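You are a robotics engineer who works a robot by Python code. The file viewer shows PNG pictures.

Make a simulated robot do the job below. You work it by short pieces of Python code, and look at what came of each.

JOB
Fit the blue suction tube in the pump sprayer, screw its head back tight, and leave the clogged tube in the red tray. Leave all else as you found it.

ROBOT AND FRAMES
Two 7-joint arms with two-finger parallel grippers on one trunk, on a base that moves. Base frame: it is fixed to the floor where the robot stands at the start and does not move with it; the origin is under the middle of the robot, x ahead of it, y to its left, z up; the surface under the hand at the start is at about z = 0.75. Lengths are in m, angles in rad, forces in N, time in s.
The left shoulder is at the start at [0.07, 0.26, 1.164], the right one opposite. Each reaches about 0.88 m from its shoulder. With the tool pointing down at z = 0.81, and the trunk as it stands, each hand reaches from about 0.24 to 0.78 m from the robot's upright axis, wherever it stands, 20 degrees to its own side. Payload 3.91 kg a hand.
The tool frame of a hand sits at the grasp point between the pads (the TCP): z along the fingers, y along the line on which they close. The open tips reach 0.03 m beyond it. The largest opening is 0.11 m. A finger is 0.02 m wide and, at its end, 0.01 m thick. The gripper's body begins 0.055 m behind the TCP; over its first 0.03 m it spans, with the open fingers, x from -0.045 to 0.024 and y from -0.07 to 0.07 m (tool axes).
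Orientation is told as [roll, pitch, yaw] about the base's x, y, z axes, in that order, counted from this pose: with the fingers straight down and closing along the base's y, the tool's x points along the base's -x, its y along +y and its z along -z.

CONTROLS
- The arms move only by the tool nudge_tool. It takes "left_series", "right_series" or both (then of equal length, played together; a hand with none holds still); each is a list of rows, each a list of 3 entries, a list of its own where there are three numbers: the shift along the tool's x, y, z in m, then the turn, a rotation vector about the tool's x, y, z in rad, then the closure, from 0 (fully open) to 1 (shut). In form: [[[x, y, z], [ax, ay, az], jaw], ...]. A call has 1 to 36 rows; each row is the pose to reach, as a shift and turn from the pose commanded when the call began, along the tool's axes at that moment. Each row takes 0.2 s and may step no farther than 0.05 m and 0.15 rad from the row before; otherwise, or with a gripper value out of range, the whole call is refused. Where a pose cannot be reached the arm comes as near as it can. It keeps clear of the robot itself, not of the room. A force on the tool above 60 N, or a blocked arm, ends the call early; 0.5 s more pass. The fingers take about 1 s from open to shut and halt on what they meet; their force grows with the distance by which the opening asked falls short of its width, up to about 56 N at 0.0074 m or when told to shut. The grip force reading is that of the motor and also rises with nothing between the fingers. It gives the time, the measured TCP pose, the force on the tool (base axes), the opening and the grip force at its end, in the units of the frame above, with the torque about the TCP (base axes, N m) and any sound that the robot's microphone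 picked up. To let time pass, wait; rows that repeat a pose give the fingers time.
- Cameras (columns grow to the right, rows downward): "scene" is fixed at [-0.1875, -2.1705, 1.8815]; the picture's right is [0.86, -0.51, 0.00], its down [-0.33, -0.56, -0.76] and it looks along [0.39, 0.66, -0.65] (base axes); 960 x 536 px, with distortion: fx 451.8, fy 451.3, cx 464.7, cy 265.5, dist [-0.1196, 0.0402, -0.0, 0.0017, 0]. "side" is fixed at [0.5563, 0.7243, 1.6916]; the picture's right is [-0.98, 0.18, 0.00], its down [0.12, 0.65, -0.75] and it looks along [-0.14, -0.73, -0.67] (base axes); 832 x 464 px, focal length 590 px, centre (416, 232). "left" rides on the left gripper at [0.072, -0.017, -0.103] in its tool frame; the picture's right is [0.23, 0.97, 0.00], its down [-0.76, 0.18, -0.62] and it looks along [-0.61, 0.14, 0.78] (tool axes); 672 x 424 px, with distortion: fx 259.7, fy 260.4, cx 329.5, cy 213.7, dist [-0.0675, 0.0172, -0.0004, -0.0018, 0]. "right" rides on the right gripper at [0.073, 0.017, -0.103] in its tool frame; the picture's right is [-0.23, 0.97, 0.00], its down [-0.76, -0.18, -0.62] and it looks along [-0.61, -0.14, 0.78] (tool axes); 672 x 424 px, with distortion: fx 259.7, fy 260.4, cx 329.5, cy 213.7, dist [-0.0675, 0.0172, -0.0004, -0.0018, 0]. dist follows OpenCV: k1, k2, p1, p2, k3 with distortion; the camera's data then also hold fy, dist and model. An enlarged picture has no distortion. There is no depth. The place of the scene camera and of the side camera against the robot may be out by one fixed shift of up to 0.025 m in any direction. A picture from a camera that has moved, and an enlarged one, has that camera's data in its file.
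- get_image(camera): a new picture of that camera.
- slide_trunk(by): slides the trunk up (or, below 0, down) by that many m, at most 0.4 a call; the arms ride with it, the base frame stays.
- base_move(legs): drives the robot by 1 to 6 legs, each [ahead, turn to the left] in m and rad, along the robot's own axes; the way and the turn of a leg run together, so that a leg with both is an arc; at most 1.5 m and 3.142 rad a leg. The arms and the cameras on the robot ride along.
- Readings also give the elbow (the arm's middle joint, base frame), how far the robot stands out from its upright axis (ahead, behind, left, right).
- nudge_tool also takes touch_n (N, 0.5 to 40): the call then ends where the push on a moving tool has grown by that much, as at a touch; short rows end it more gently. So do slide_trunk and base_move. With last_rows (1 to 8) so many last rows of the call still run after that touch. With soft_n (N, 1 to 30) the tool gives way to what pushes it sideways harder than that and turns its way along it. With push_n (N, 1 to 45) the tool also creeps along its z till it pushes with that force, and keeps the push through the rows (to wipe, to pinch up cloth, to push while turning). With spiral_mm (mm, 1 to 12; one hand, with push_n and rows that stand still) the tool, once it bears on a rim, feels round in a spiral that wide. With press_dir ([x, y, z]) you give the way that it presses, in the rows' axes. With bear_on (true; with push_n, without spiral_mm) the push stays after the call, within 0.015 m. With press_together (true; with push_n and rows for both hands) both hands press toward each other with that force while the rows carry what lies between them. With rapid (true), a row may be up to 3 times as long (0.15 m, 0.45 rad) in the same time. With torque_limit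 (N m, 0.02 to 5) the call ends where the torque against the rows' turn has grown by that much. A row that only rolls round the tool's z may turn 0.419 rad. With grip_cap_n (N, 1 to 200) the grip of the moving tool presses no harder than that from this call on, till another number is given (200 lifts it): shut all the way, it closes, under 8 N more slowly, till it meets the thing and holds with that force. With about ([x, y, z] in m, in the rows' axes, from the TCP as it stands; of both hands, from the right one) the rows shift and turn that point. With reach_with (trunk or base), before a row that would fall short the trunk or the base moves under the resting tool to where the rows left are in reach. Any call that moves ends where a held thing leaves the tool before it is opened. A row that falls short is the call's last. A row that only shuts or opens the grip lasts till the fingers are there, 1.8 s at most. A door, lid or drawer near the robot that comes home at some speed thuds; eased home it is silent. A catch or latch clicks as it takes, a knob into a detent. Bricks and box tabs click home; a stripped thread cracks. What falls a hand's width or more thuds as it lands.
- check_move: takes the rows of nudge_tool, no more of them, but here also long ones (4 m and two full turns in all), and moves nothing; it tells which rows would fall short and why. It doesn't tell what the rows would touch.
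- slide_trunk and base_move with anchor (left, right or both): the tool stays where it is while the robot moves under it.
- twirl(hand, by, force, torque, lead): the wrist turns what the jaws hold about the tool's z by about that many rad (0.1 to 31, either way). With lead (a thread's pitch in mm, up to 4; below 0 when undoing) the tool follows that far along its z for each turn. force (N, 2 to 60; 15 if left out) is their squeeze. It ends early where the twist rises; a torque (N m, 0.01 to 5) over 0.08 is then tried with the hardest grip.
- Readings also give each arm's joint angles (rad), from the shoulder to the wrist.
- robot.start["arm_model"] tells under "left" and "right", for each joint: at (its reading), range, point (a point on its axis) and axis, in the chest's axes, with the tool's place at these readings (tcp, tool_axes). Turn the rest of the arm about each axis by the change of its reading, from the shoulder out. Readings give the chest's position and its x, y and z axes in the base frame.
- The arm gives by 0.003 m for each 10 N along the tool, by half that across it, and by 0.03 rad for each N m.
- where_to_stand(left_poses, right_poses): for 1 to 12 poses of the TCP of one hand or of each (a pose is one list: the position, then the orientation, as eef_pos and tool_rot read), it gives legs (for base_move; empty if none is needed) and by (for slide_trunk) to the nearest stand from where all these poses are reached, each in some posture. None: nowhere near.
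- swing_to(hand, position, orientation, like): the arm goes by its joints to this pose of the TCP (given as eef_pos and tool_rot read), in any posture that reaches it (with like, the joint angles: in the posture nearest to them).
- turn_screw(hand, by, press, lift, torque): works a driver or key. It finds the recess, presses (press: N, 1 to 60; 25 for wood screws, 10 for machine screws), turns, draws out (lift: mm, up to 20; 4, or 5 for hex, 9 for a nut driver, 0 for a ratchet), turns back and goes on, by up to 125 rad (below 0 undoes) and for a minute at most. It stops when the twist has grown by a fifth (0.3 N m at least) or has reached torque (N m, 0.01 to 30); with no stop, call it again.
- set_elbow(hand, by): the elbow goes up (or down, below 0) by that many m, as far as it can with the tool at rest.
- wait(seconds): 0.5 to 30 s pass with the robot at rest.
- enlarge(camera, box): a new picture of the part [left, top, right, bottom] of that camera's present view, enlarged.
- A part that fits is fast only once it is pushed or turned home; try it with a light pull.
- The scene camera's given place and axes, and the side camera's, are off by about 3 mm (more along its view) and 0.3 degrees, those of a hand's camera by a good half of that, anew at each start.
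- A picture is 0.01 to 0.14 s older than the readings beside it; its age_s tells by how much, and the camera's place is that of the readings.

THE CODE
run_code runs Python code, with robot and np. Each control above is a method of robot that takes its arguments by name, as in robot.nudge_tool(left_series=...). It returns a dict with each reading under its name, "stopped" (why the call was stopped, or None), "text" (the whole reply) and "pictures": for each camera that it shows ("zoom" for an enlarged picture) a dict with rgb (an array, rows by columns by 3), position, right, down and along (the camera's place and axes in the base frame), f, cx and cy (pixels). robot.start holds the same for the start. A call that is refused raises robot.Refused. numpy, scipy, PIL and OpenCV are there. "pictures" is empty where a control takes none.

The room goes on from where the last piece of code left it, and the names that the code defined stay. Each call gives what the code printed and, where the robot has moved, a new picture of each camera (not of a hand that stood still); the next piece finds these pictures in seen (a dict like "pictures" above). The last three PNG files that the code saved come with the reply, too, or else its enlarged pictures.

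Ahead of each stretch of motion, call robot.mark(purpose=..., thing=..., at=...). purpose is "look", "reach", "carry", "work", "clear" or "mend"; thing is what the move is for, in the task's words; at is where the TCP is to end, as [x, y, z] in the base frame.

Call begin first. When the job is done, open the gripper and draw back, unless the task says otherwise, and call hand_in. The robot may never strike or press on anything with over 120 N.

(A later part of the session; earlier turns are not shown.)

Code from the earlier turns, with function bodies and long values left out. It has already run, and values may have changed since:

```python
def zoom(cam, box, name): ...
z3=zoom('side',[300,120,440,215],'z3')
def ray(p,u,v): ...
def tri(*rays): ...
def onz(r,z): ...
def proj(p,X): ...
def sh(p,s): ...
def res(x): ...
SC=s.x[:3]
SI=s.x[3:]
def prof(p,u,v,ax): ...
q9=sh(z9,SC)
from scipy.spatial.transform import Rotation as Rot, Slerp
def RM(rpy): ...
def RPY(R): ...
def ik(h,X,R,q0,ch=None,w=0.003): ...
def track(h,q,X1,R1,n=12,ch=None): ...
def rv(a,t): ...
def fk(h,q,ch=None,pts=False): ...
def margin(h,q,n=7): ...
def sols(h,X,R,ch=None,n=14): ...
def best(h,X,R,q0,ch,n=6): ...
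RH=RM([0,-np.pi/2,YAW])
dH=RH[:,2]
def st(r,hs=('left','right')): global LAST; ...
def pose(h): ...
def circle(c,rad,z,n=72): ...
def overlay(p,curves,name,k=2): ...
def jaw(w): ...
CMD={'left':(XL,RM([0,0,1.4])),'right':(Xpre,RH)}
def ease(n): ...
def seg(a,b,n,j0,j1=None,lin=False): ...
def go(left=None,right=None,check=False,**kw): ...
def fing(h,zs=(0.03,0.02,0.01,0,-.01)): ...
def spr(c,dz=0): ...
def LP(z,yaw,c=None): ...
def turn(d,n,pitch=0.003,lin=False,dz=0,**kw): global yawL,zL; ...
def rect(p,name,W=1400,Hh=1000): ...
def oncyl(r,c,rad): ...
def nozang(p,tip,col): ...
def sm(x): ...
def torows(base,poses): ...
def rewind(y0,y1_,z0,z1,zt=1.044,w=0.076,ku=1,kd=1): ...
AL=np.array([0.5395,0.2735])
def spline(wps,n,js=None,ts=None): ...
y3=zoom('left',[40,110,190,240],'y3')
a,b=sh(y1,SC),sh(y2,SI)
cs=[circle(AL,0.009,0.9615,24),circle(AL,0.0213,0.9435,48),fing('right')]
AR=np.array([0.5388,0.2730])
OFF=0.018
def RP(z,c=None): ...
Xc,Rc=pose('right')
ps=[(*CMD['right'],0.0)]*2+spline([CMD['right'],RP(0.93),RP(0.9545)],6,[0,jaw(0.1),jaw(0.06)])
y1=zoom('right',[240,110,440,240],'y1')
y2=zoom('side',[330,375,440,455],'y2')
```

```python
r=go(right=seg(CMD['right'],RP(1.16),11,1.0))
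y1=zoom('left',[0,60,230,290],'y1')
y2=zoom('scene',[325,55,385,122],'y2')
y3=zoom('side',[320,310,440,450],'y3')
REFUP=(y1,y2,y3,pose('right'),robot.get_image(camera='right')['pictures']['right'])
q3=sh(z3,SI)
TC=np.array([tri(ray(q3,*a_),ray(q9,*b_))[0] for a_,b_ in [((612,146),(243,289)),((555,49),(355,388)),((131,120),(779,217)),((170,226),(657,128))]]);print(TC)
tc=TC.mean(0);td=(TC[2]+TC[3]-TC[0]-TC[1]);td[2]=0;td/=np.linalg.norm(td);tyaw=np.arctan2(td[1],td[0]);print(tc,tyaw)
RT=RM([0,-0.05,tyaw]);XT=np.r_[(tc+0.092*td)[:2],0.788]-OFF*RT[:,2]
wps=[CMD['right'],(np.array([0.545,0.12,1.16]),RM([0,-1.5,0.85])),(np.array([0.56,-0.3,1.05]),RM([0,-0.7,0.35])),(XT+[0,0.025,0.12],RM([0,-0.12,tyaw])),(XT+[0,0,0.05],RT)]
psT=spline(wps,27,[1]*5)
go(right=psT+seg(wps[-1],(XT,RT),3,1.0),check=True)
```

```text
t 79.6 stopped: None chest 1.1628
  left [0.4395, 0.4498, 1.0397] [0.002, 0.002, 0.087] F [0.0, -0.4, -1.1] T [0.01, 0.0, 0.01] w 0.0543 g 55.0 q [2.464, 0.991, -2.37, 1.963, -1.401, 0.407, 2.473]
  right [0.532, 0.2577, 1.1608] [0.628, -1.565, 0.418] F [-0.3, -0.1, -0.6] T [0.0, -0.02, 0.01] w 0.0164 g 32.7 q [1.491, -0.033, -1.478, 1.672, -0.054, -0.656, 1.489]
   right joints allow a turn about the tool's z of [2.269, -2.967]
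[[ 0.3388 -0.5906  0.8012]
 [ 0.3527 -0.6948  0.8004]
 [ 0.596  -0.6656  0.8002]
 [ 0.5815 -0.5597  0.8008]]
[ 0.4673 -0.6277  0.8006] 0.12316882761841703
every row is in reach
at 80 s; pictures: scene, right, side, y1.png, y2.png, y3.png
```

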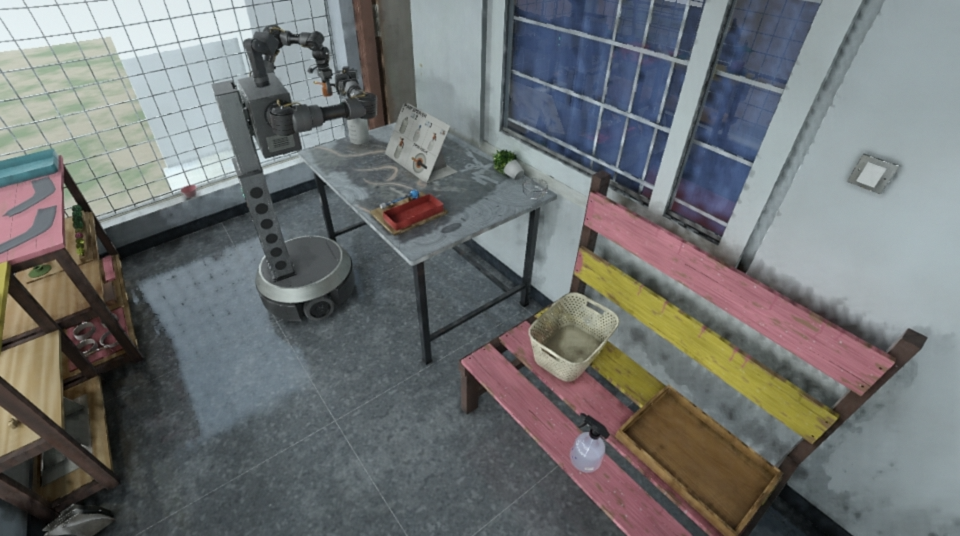

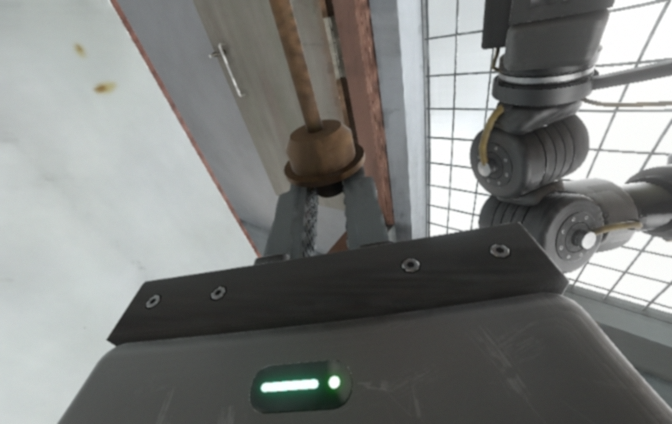

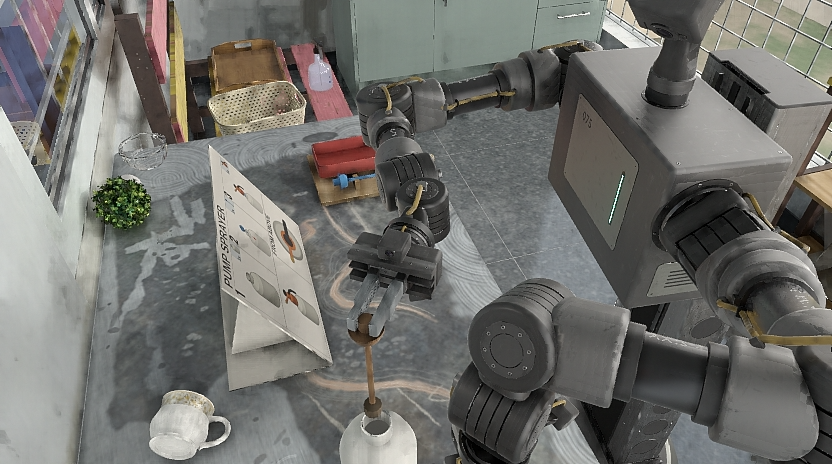

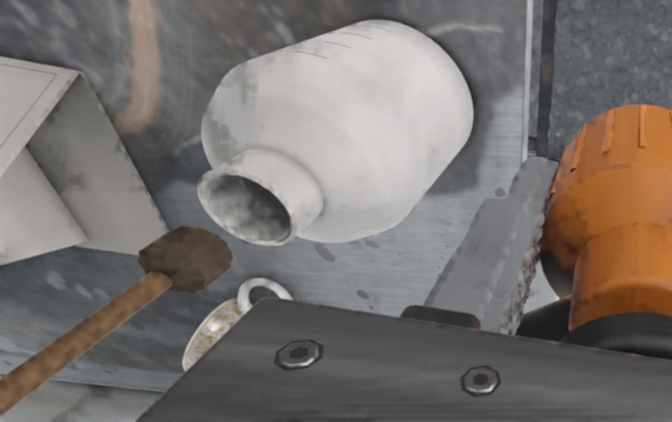

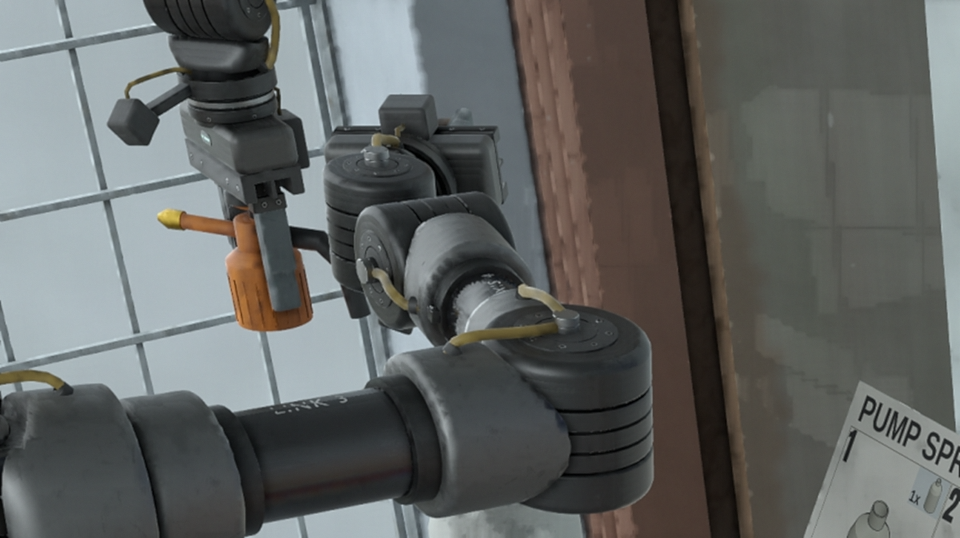

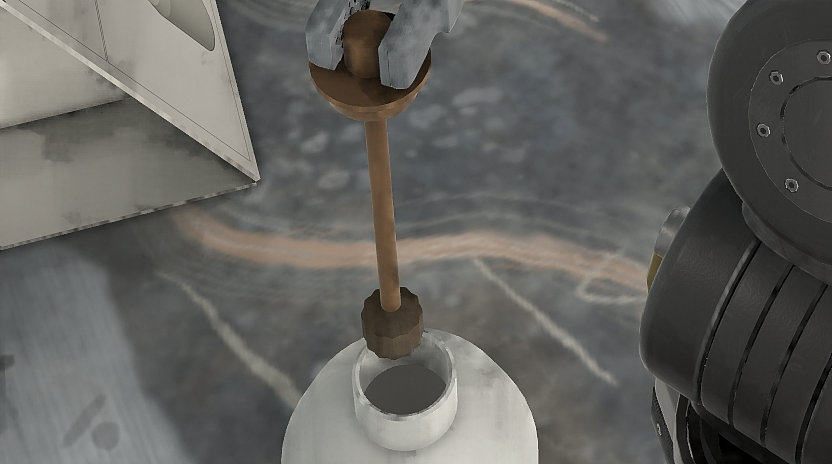

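```python
robot.mark(purpose='carry',thing='clogged tube',at=list(XT))
r=go(right=psT)
y1=zoom('side',[290,100,440,215],'y1')
y2=zoom('scene',[365,170,460,240],'y2')
y3=zoom('right',[200,0,600,220],'y3')
Xb=np.array([[0.5517,-0.5014,0.787],[0.5345,-0.5033,0.787],[0.3818,-0.5207,0.787]])
overlay(y3,[TC,Xb,np.linspace(TC[2],TC[3],20),np.linspace(TC[0],TC[3],40),np.linspace(TC[1],TC[2],40),np.linspace(Xb[1],Xb[2],20)],'y3')
```

```text
t 85.6 stopped: None chest 1.1631
  left [0.4395, 0.4495, 1.0398] [0.002, 0.002, 0.087] F [-0.5, -0.6, -1.1] T [0.03, 0.0, 0.01] w 0.0543 g 54.6 q [2.464, 0.991, -2.37, 1.963, -1.4, 0.407, 2.475]
  right [0.5585, -0.6165, 0.8573] [0.001, -0.044, 0.124] F [-0.1, 0.0, 0.6] T [-0.02, -0.06, -0.02] w 0.0164 g 32.8 q [1.7, 0.899, -2.157, 0.883, -1.187, 0.372, 1.489]
   right joints allow a turn about the tool's z of [1.745, -4.712]
at 86 s; pictures: scene, right, side, y1.png, y2.png, y3.png
```

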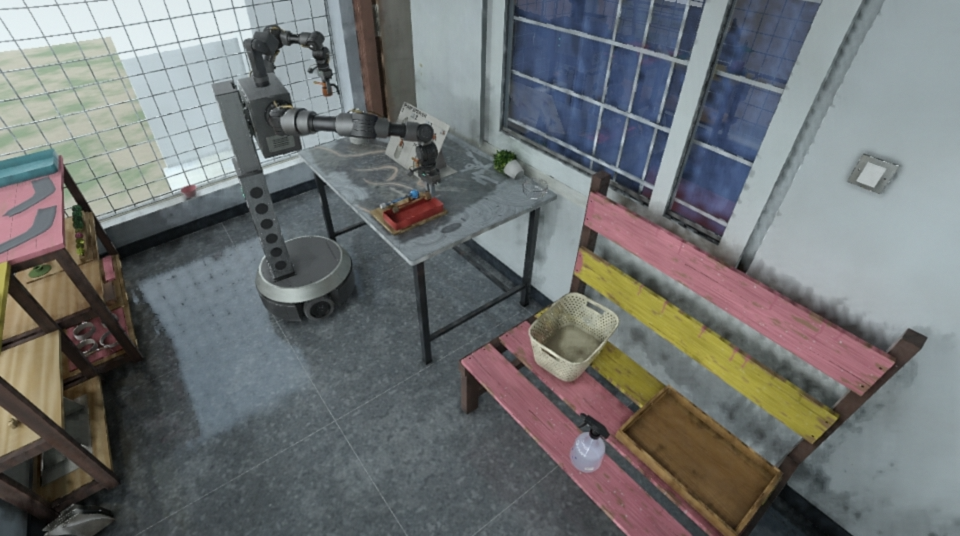

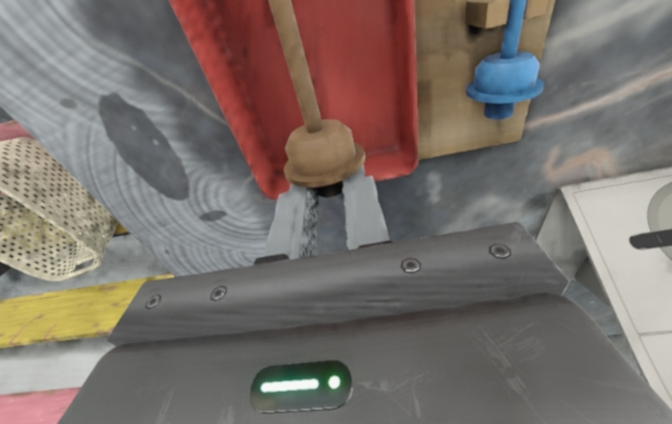

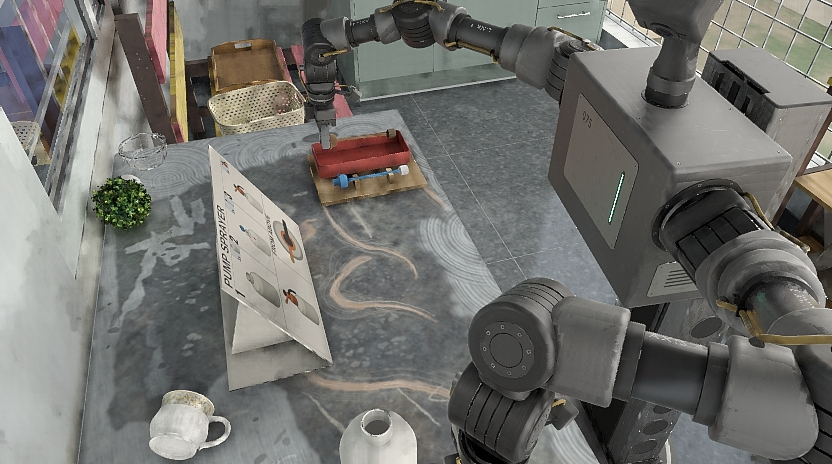

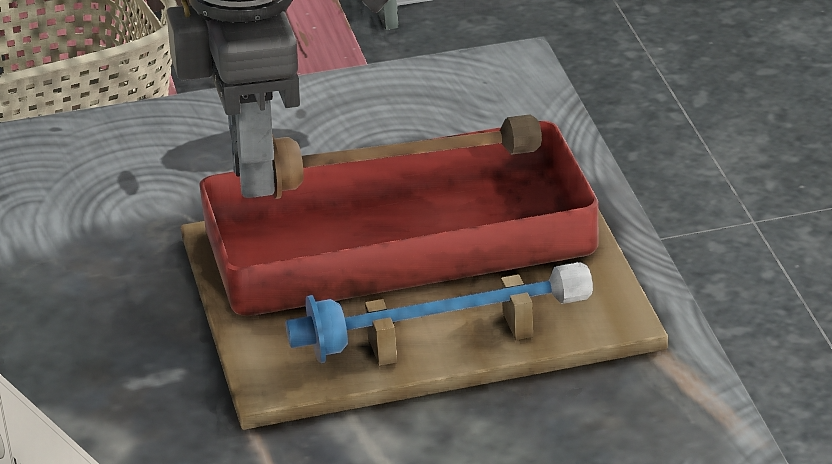

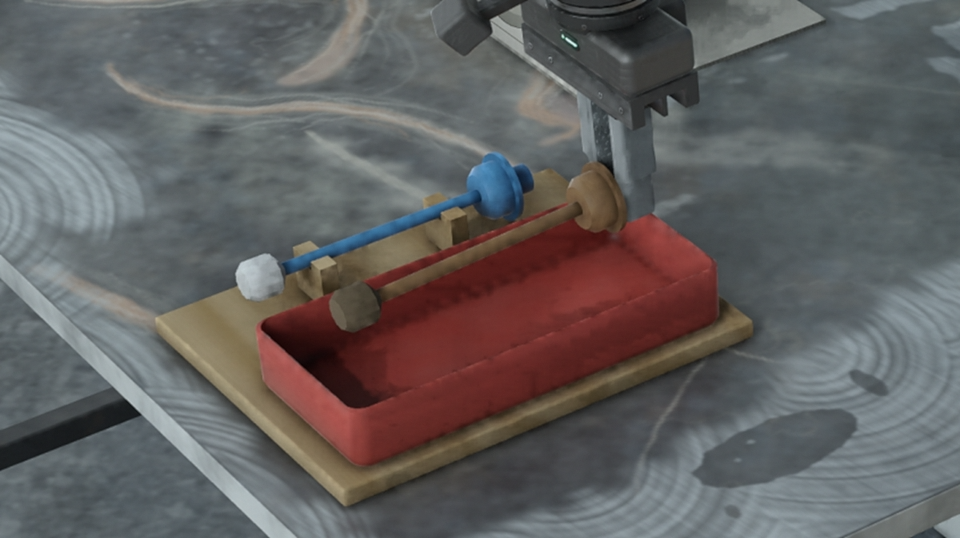

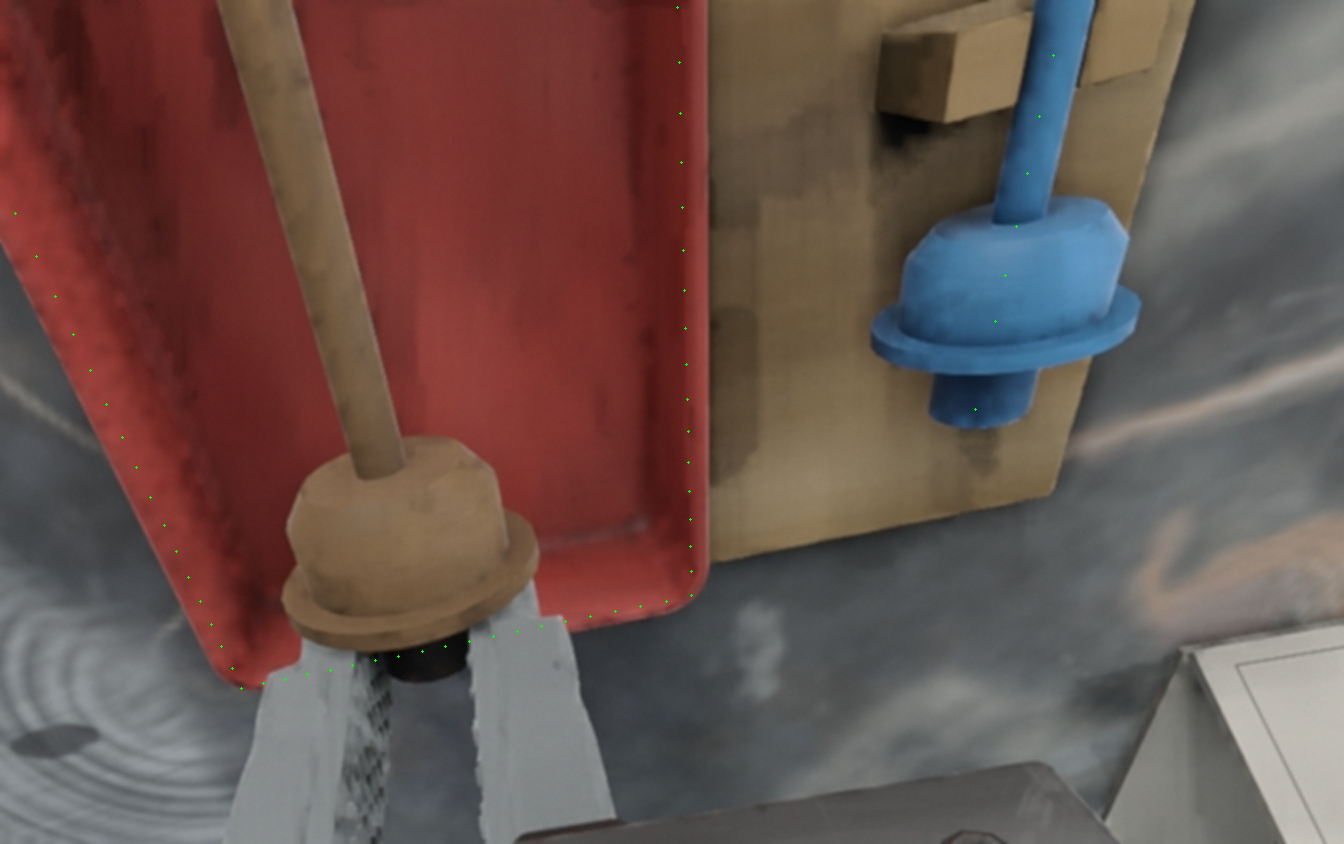

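```python
XT2=XT-[0,0,0.003]
r=go(right=seg(CMD['right'],(XT2,RT),6,1.0))
byaw=0.113;RB=RM([0,0,byaw]);XB=np.array([0.5479,-0.5010,0.805])
robot.mark(purpose='clear',thing='clogged tube',at=list(XT2+[0,0,0.05]))
j=jaw(0.045)
r=go(right=[(XT2,RT,j)])
robot.mark(purpose='reach',thing='blue suction tube',at=list(XB))
r=go(right=spline([CMD['right'],(XT2+[0,0.002,0.045],RT),((XT2+XB)/2+[0,0,0.065],RB),(XB+[0,-0.004,0.05],RB),(XB+[0,0,0.03],RB)],11,[j]*5))
y1=zoom('side',[290,120,440,215],'y1')
y3=zoom('right',[210,0,450,230],'y3')
def ring(c,ax,rad,n=36):
    ax=np.array(ax,float);ax/=np.linalg.norm(ax);u=np.cross(ax,[0.3,0.5,0.8]);u/=np.linalg.norm(u);v=np.cross(ax,u);a=np.linspace(0,2*np.pi,n)
    return c+rad*(np.outer(np.cos(a),u)+np.outer(np.sin(a),v))
def tube(X,R):
    g=X+OFF*R[:,2];a=R[:,0]
    return [ring(g-0.004*a,a,0.009),ring(g+0.012*a,a,0.0213),np.linspace(g+0.03*a,g+0.195*a,34),ring(g+0.183*a,a,0.012)]
overlay(y3,tube(XB,RB)+[fing('right')],'y3')
```

```text
t 87.1 stopped: None chest 1.1649
  left [0.4384, 0.4498, 1.0403] [0.002, 0.002, 0.087] F [-0.6, -0.1, -0.2] T [-0.03, -0.01, 0.0] w 0.0543 g 55.6 q [2.464, 0.991, -2.37, 1.963, -1.4, 0.407, 2.475]
  right [0.5571, -0.6164, 0.8066] [-0.001, -0.044, 0.122] F [-0.8, -0.5, 4.7] T [-0.02, 0.05, -0.01] w 0.0164 g 32.7 q [1.569, 0.873, -2.129, 0.82, -1.094, 0.375, 1.494]
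   right joints allow a turn about the tool's z of [1.745, -4.712]
t 88.5 stopped: None chest 1.1631
  left [0.4392, 0.4501, 1.0389] [0.002, 0.002, 0.087] F [-0.6, -0.5, 0.2] T [-0.03, -0.01, 0.01] w 0.0543 g 55.2 q [2.464, 0.991, -2.37, 1.963, -1.4, 0.407, 2.475]
  right [0.5579, -0.6183, 0.8076] [0.001, -0.044, 0.122] F [-0.4, 0.3, 0.1] T [0.01, 0.02, -0.02] w 0.0454 g 0.0 q [1.571, 0.873, -2.129, 0.819, -1.096, 0.377, 1.492]
   left_mean force [-0.13, -0.18, -0.44]
   right_mean force [-0.28, -0.23, 0.12]
   right joints allow a turn about the tool's z of [1.92, -4.712]
t 91.2 stopped: None chest 1.1632
  left [0.4392, 0.4501, 1.0388] [0.002, 0.002, 0.087] F [-0.2, 0.7, -0.6] T [0.0, -0.05, -0.02] w 0.0543 g 55.3 q [2.464, 0.991, -2.37, 1.963, -1.4, 0.407, 2.475]
  right [0.5487, -0.4995, 0.8359] [0.0, 0.006, 0.12] F [1.1, 0.1, 0.6] T [0.01, -0.01, -0.03] w 0.0454 g 0.1 q [1.665, 0.901, -2.014, 1.307, -1.232, 0.15, 1.873]
   right joints allow a turn about the tool's z of [1.222, -5.061]
at 91 s; pictures: scene, right, side, y1.png, y3.png
```

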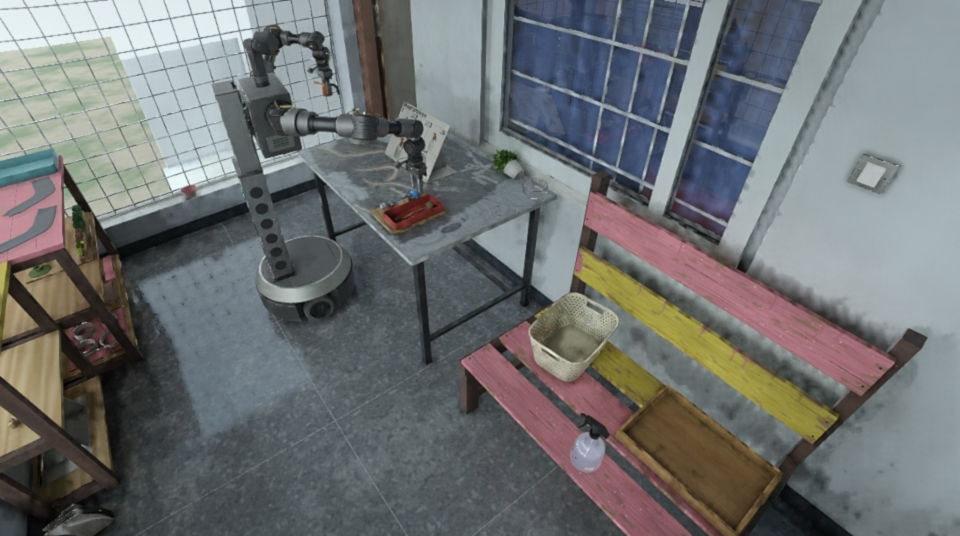

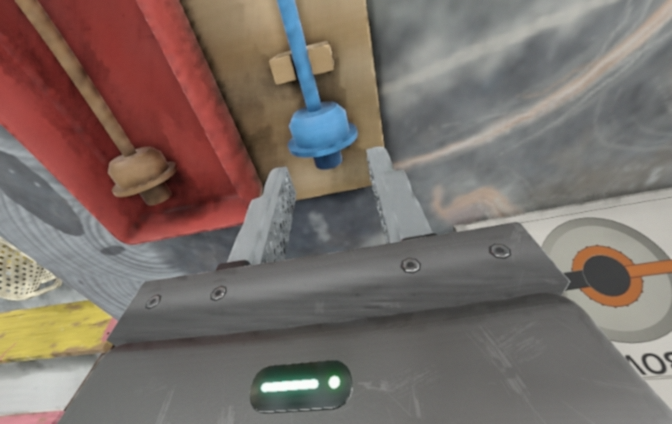

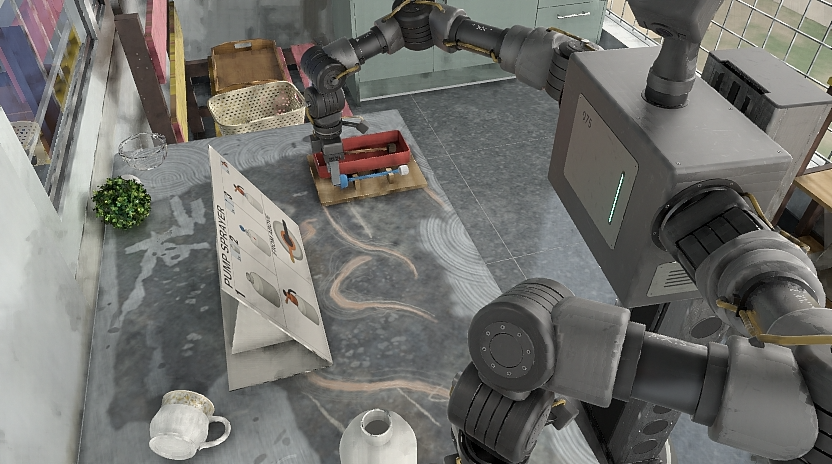

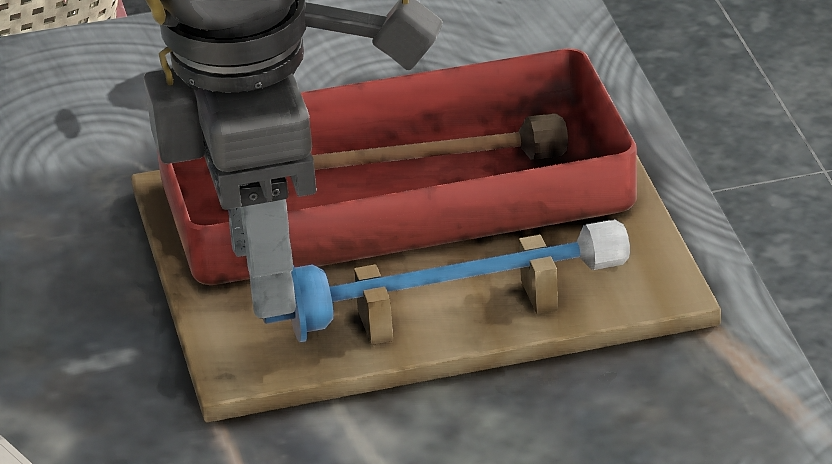

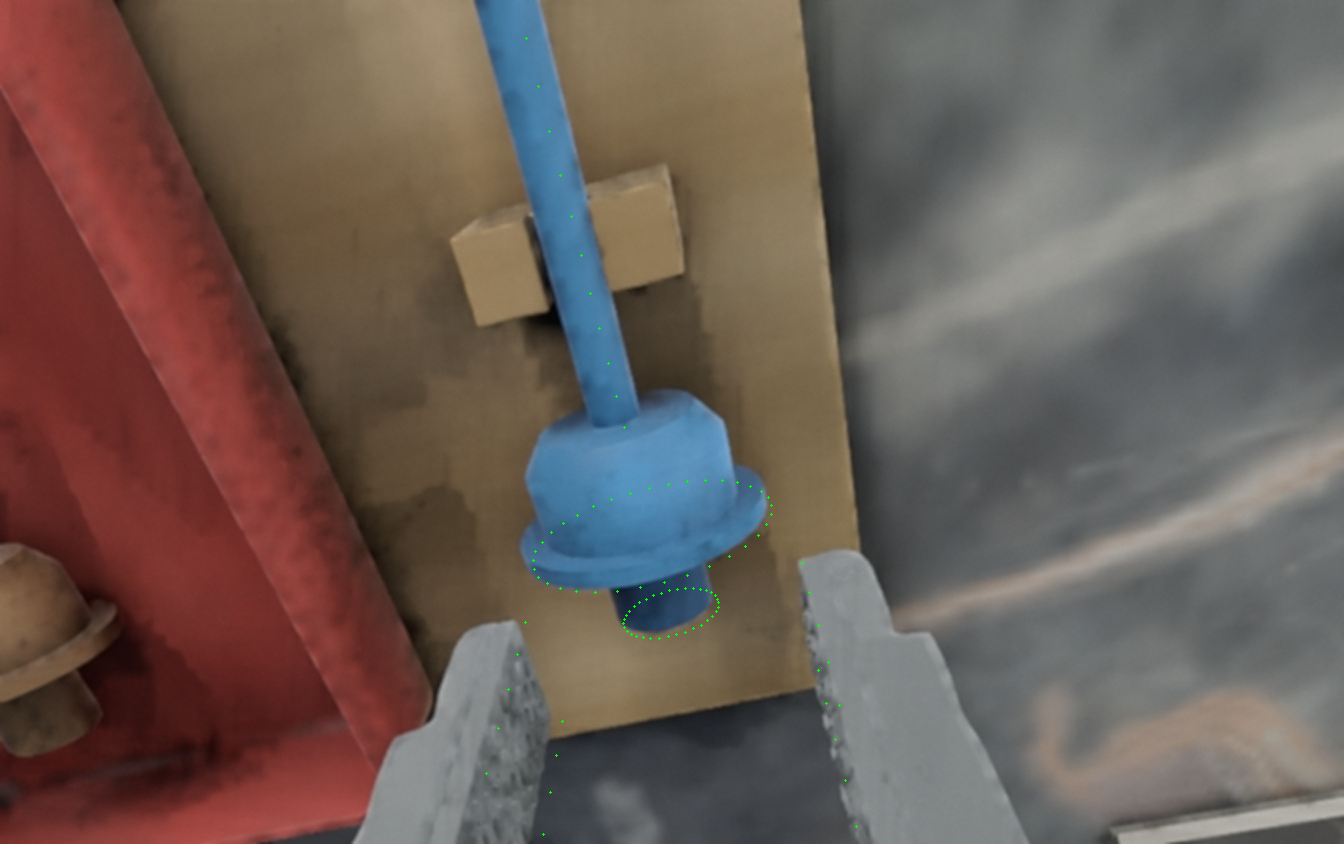

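```python
RB=RM([0,-0.004,0.110]);XB=np.array([0.5473,-0.5020,0.8045])
r=go(right=seg(CMD['right'],(XB,RB),4,j,jaw(0.034)))
r=go(right=[(XB,RB,1.0)],grip_cap_n=35)
wps=[CMD['right'],(XB+[0,0,0.04],RB),(XB+[0,0.02,0.125],RM([0,-0.13,0.12])),(np.array([0.55,-0.25,1.06]),RM([0,-0.75,0.38])),(np.array([0.535,0.12,1.17]),RM([0,-1.5,0.87])),RP(1.16)]
psB=spline(wps,29,[1]*6,ts=[0,1.3,3.1,8.6,16.4,19.6])
print(min((X+OFF*R[:,2]+0.2*R[:,0])[2] for X,R,_ in psB[5:]))
go(right=psB,check=True)
```

```text
t 92.7 stopped: None chest 1.1632
  left [0.4392, 0.4502, 1.0388] [0.002, 0.002, 0.087] F [0.1, 0.7, -0.5] T [0.01, 0.06, 0.0] w 0.0543 g 55.3 q [2.464, 0.991, -2.37, 1.963, -1.4, 0.407, 2.475]
  right [0.5494, -0.501, 0.8047] [-0.002, 0.007, 0.107] F [-0.3, -0.1, 0.5] T [0.0, 0.01, 0.04] w 0.0332 g 0.2 q [1.595, 0.883, -2.011, 1.26, -1.18, 0.141, 1.864]
   right joints allow a turn about the tool's z of [1.222, -5.061]
t 93.9 stopped: None chest 1.1632
  left [0.4391, 0.4501, 1.0389] [0.002, 0.002, 0.087] F [-0.3, 1.0, 0.2] T [0.0, -0.01, 0.01] w 0.0543 g 55.1 q [2.464, 0.991, -2.37, 1.963, -1.4, 0.407, 2.475]
  right [0.5478, -0.5013, 0.8051] [0.002, 0.002, 0.109] F [0.7, 0.5, 0.8] T [-0.01, 0.13, 0.03] w 0.0158 g 31.6 q [1.595, 0.888, -2.007, 1.267, -1.176, 0.14, 1.864]
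   left_mean force [0.1, -0.08, -0.92]
   right_mean force [-0.06, 0.13, 0.42]
   right joints allow a turn about the tool's z of [1.222, -5.061]
0.8790058653663793
every row is in reach
at 94 s; pictures: scene, right, side
```

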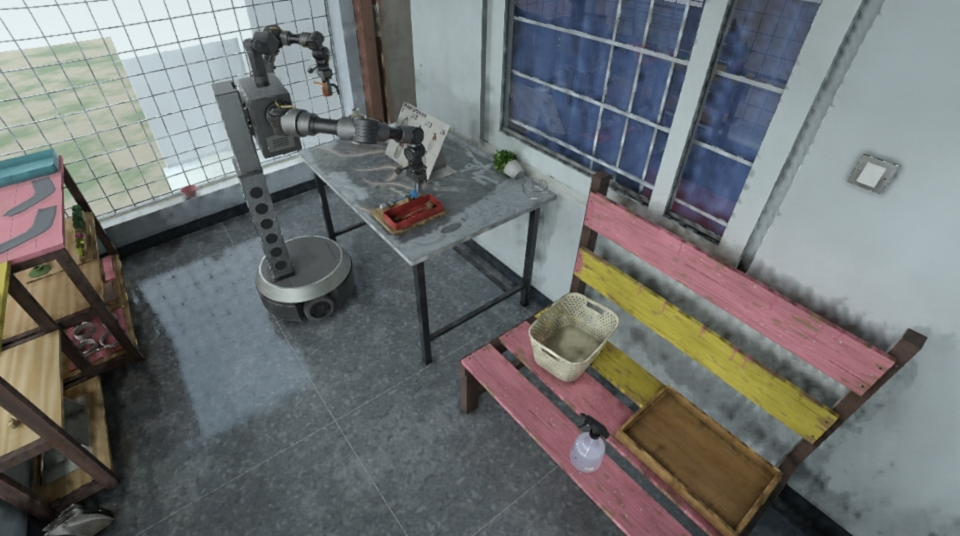

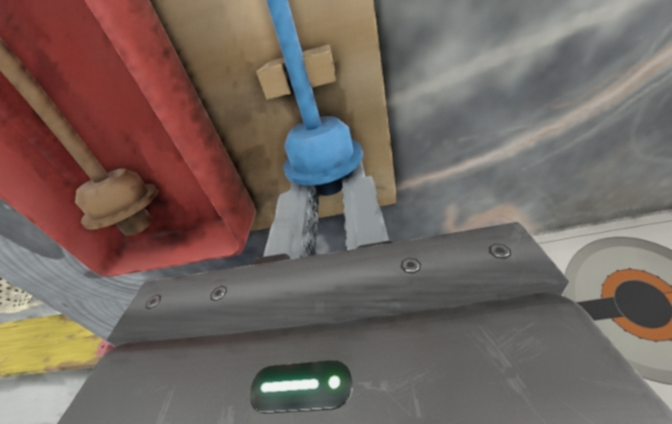

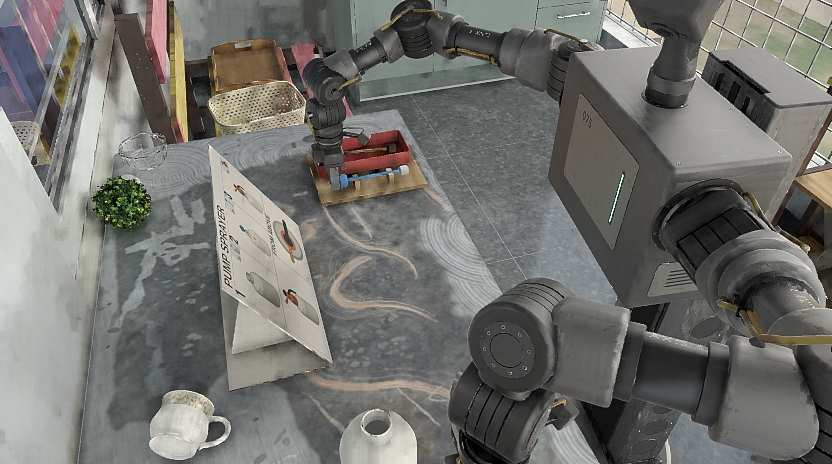

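```python
robot.mark(purpose='carry',thing='blue suction tube',at=list(RP(0.9545)[0]))
r=go(right=psB)
y1=zoom('left',[0,60,230,290],'y1')
y3=zoom('side',[320,310,440,450],'y3')
print(pose('right')[0]-REFUP[3][0],Rot.from_matrix(pose('right')[1]@REFUP[3][1].T).as_rotvec())
```

```text
t 100.2 stopped: None chest 1.1633
  left [0.4392, 0.4504, 1.0389] [0.002, 0.002, 0.087] F [0.2, 0.9, -0.6] T [0.01, -0.02, 0.06] w 0.0543 g 55.2 q [2.466, 0.991, -2.37, 1.962, -1.401, 0.408, 2.473]
  right [0.5315, 0.2579, 1.1605] [0.97, -1.562, 0.082] F [1.3, 0.6, -0.1] T [0.03, 0.0, 0.02] w 0.0157 g 31.7 q [1.581, -0.03, -1.587, 1.674, 0.005, -0.651, 1.592]
   right joints allow a turn about the tool's z of [2.269, -2.618]
[-0.0005  0.0002 -0.0003] [0.0017 0.0035 0.006 ]
at 100 s; pictures: scene, right, side, y1.png, y3.png
```

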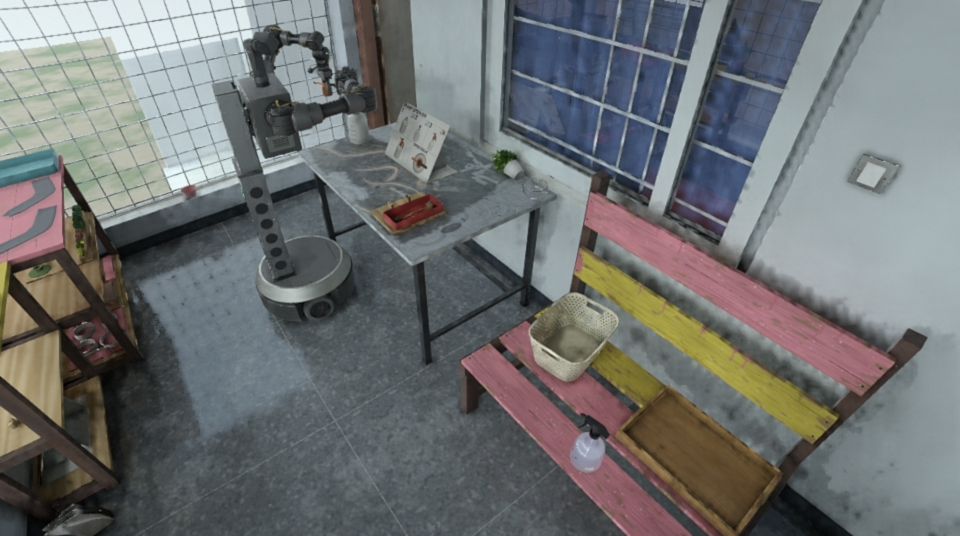

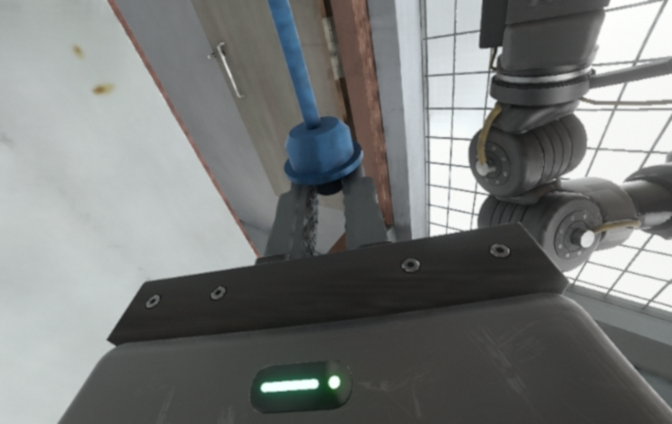

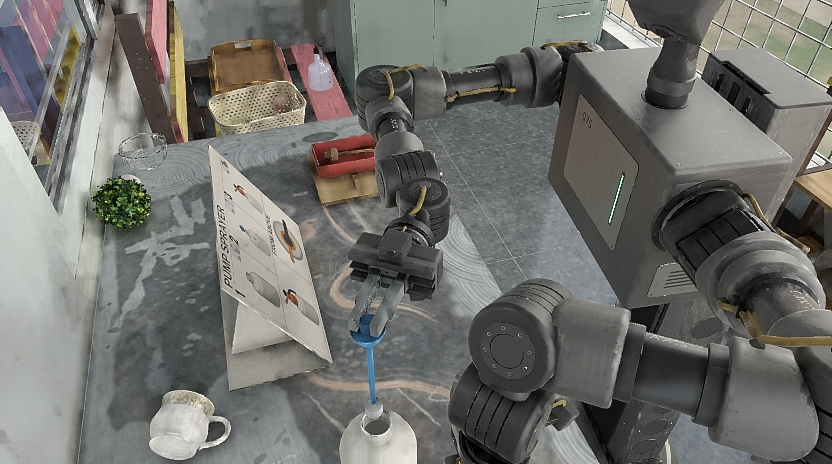

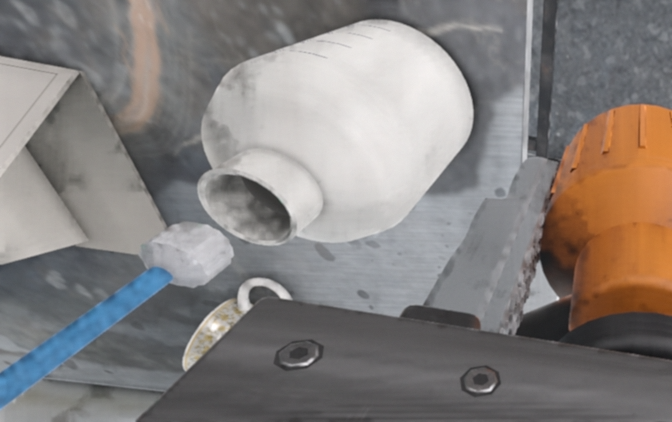

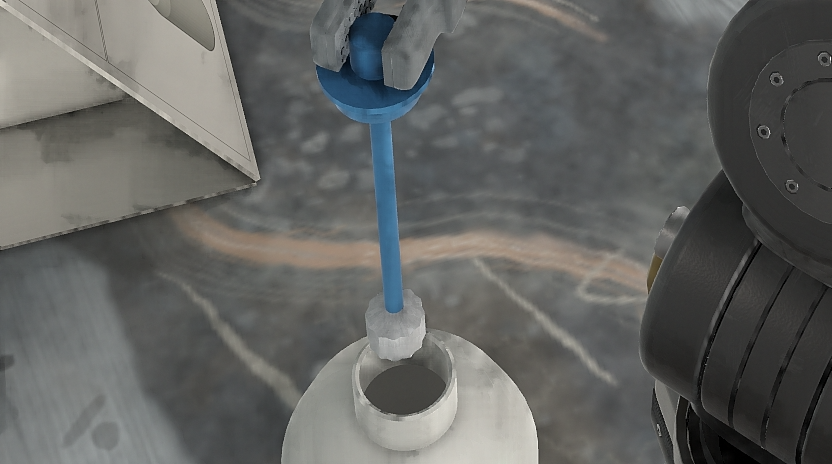

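```python
b=sh(y3,SI)
F_=tri(ray(y1,188,254),ray(b,395.5,326));N_=tri(ray(y1,246,207),ray(b,405,376));print(F_,N_)
if np.linalg.norm((F_[0]-N_[0])[:2])<0.004:
    r=go(right=seg(CMD['right'],RP(0.982),12,1.0))
    y1=zoom('left',[40,110,190,240],'y1')
    y2=zoom('side',[330,385,440,464],'y2')
    y3=zoom('right',[230,70,430,230],'y3')
```

```text
(array([0.5401, 0.2723, 0.9779]), [0.001, 0.001]) (array([0.538 , 0.2722, 0.9391]), [0.0012, 0.0012])
t 103.0 stopped: None chest 1.1638
  left [0.4392, 0.4504, 1.0387] [0.002, 0.002, 0.087] F [-0.7, -0.2, -1.4] T [-0.03, -0.01, 0.01] w 0.0543 g 55.1 q [2.464, 0.991, -2.37, 1.963, -1.4, 0.407, 2.475]
  right [0.5318, 0.2578, 0.9821] [1.022, -1.562, 0.028] F [-0.1, 0.4, -0.2] T [0.01, -0.01, -0.01] w 0.0157 g 31.4 q [1.271, -0.065, -1.869, 1.517, 0.452, -0.511, 1.253]
   right joints allow a turn about the tool's z of [2.443, -4.887]
at 103 s; pictures: scene, right, side, y1.png, y2.png, y3.png
```

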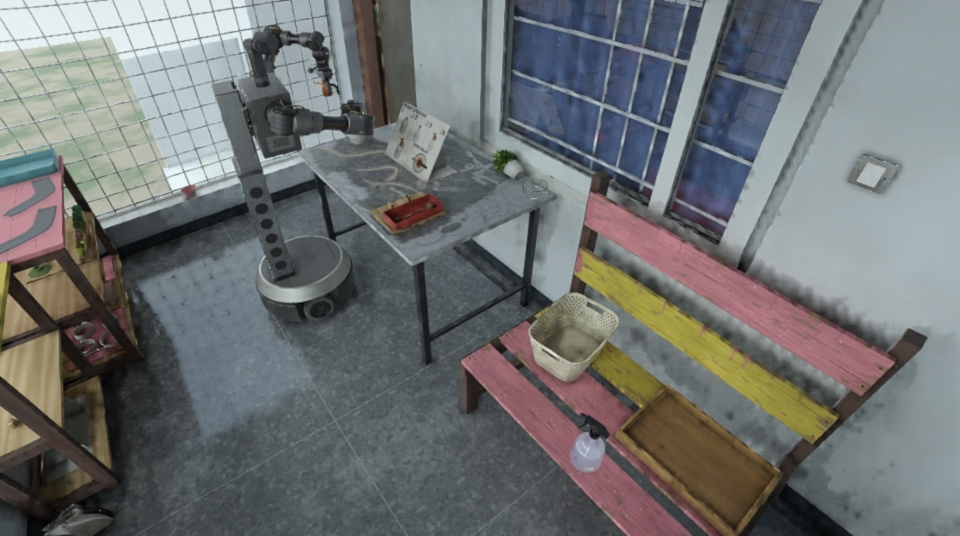

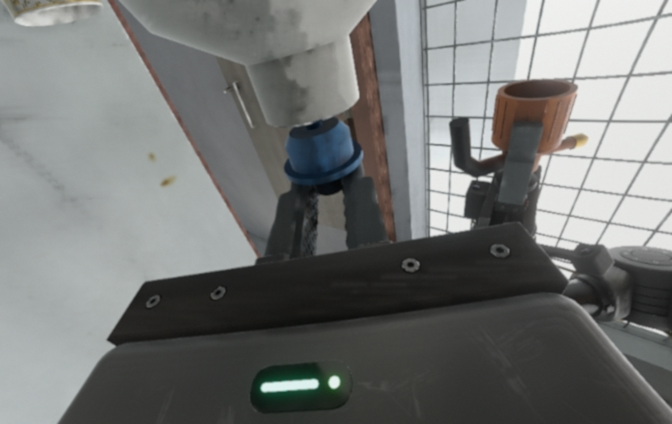

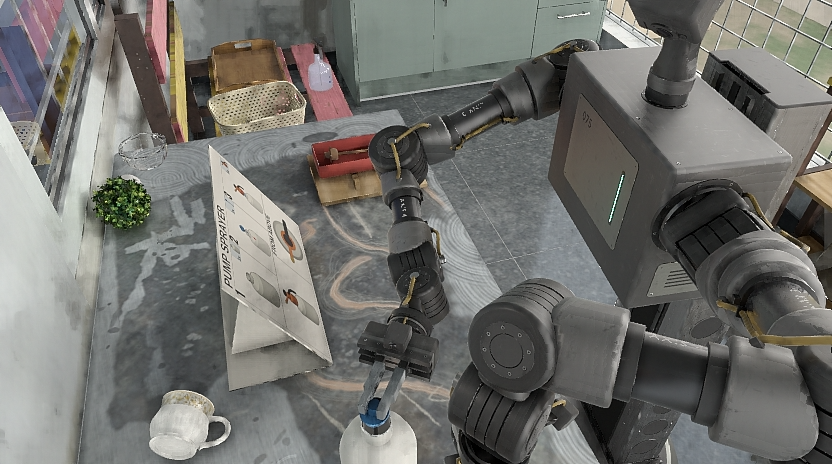

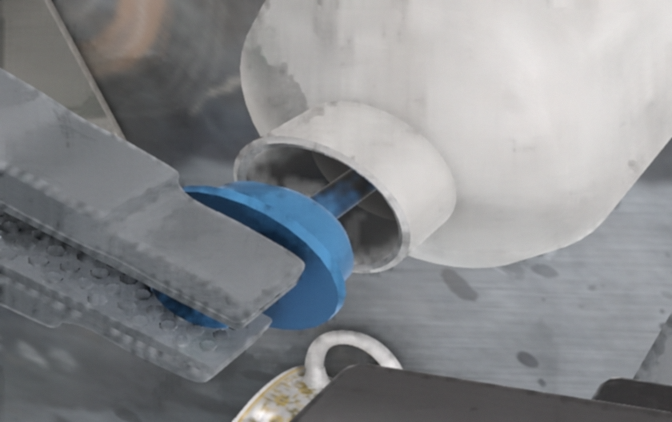

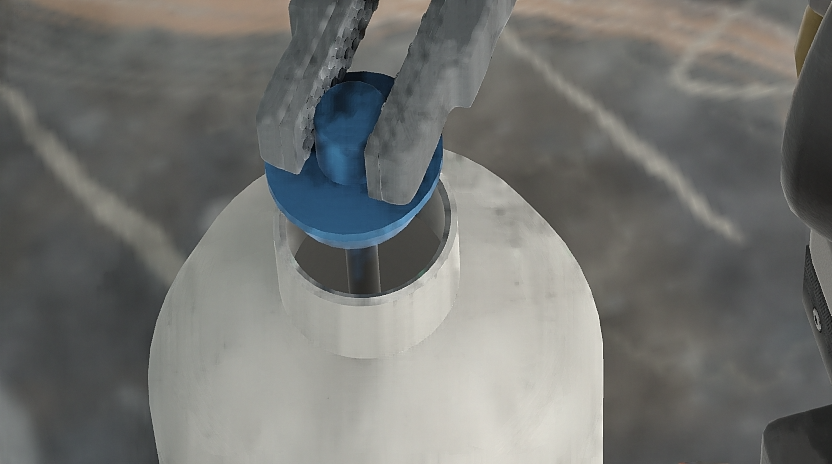

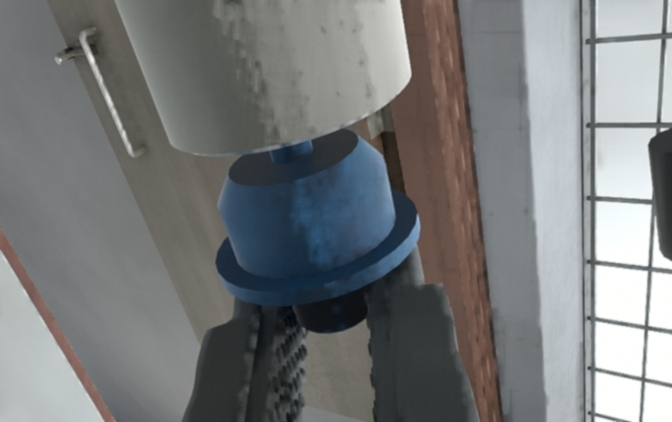

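```python
robot.mark(purpose='work',thing='blue suction tube',at=list(RP(0.954)[0]))
r=go(right=seg(CMD['right'],RP(0.951,AR+[-0.001,0]),8,1.0,lin=True),touch_n=5)
y3=zoom('right',[240,110,440,240],'y3')
y1=zoom('left',[40,110,190,240],'y1')
```

```text
t 105.3 stopped: stopped in row 8 (right hand): the force on the tool changed by as much as was asked; the commanded pose now lies on the row's line, as far along as the tool got chest 1.1638
  left [0.439, 0.4505, 1.0386] [0.002, 0.002, 0.087] F [-0.1, 0.8, -1.0] T [0.01, 0.01, -0.02] w 0.0543 g 55.5 q [2.463, 0.993, -2.37, 1.963, -1.4, 0.405, 2.475]
  right [0.5301, 0.2584, 0.9568] [1.175, -1.56, -0.123] F [-0.3, 0.1, 1.0] T [0.03, -0.04, 0.03] w 0.0157 g 31.8 q [1.227, -0.075, -1.904, 1.47, 0.501, -0.471, 1.229]
   right joints allow a turn about the tool's z of [2.618, -4.712]
   stopped in row 8 (right hand) the force on the tool changed by as much as was asked; the commanded pose now lies on the row's line, as far along as the tool got
at 105 s; pictures: scene, right, side, y3.png, y1.png
```

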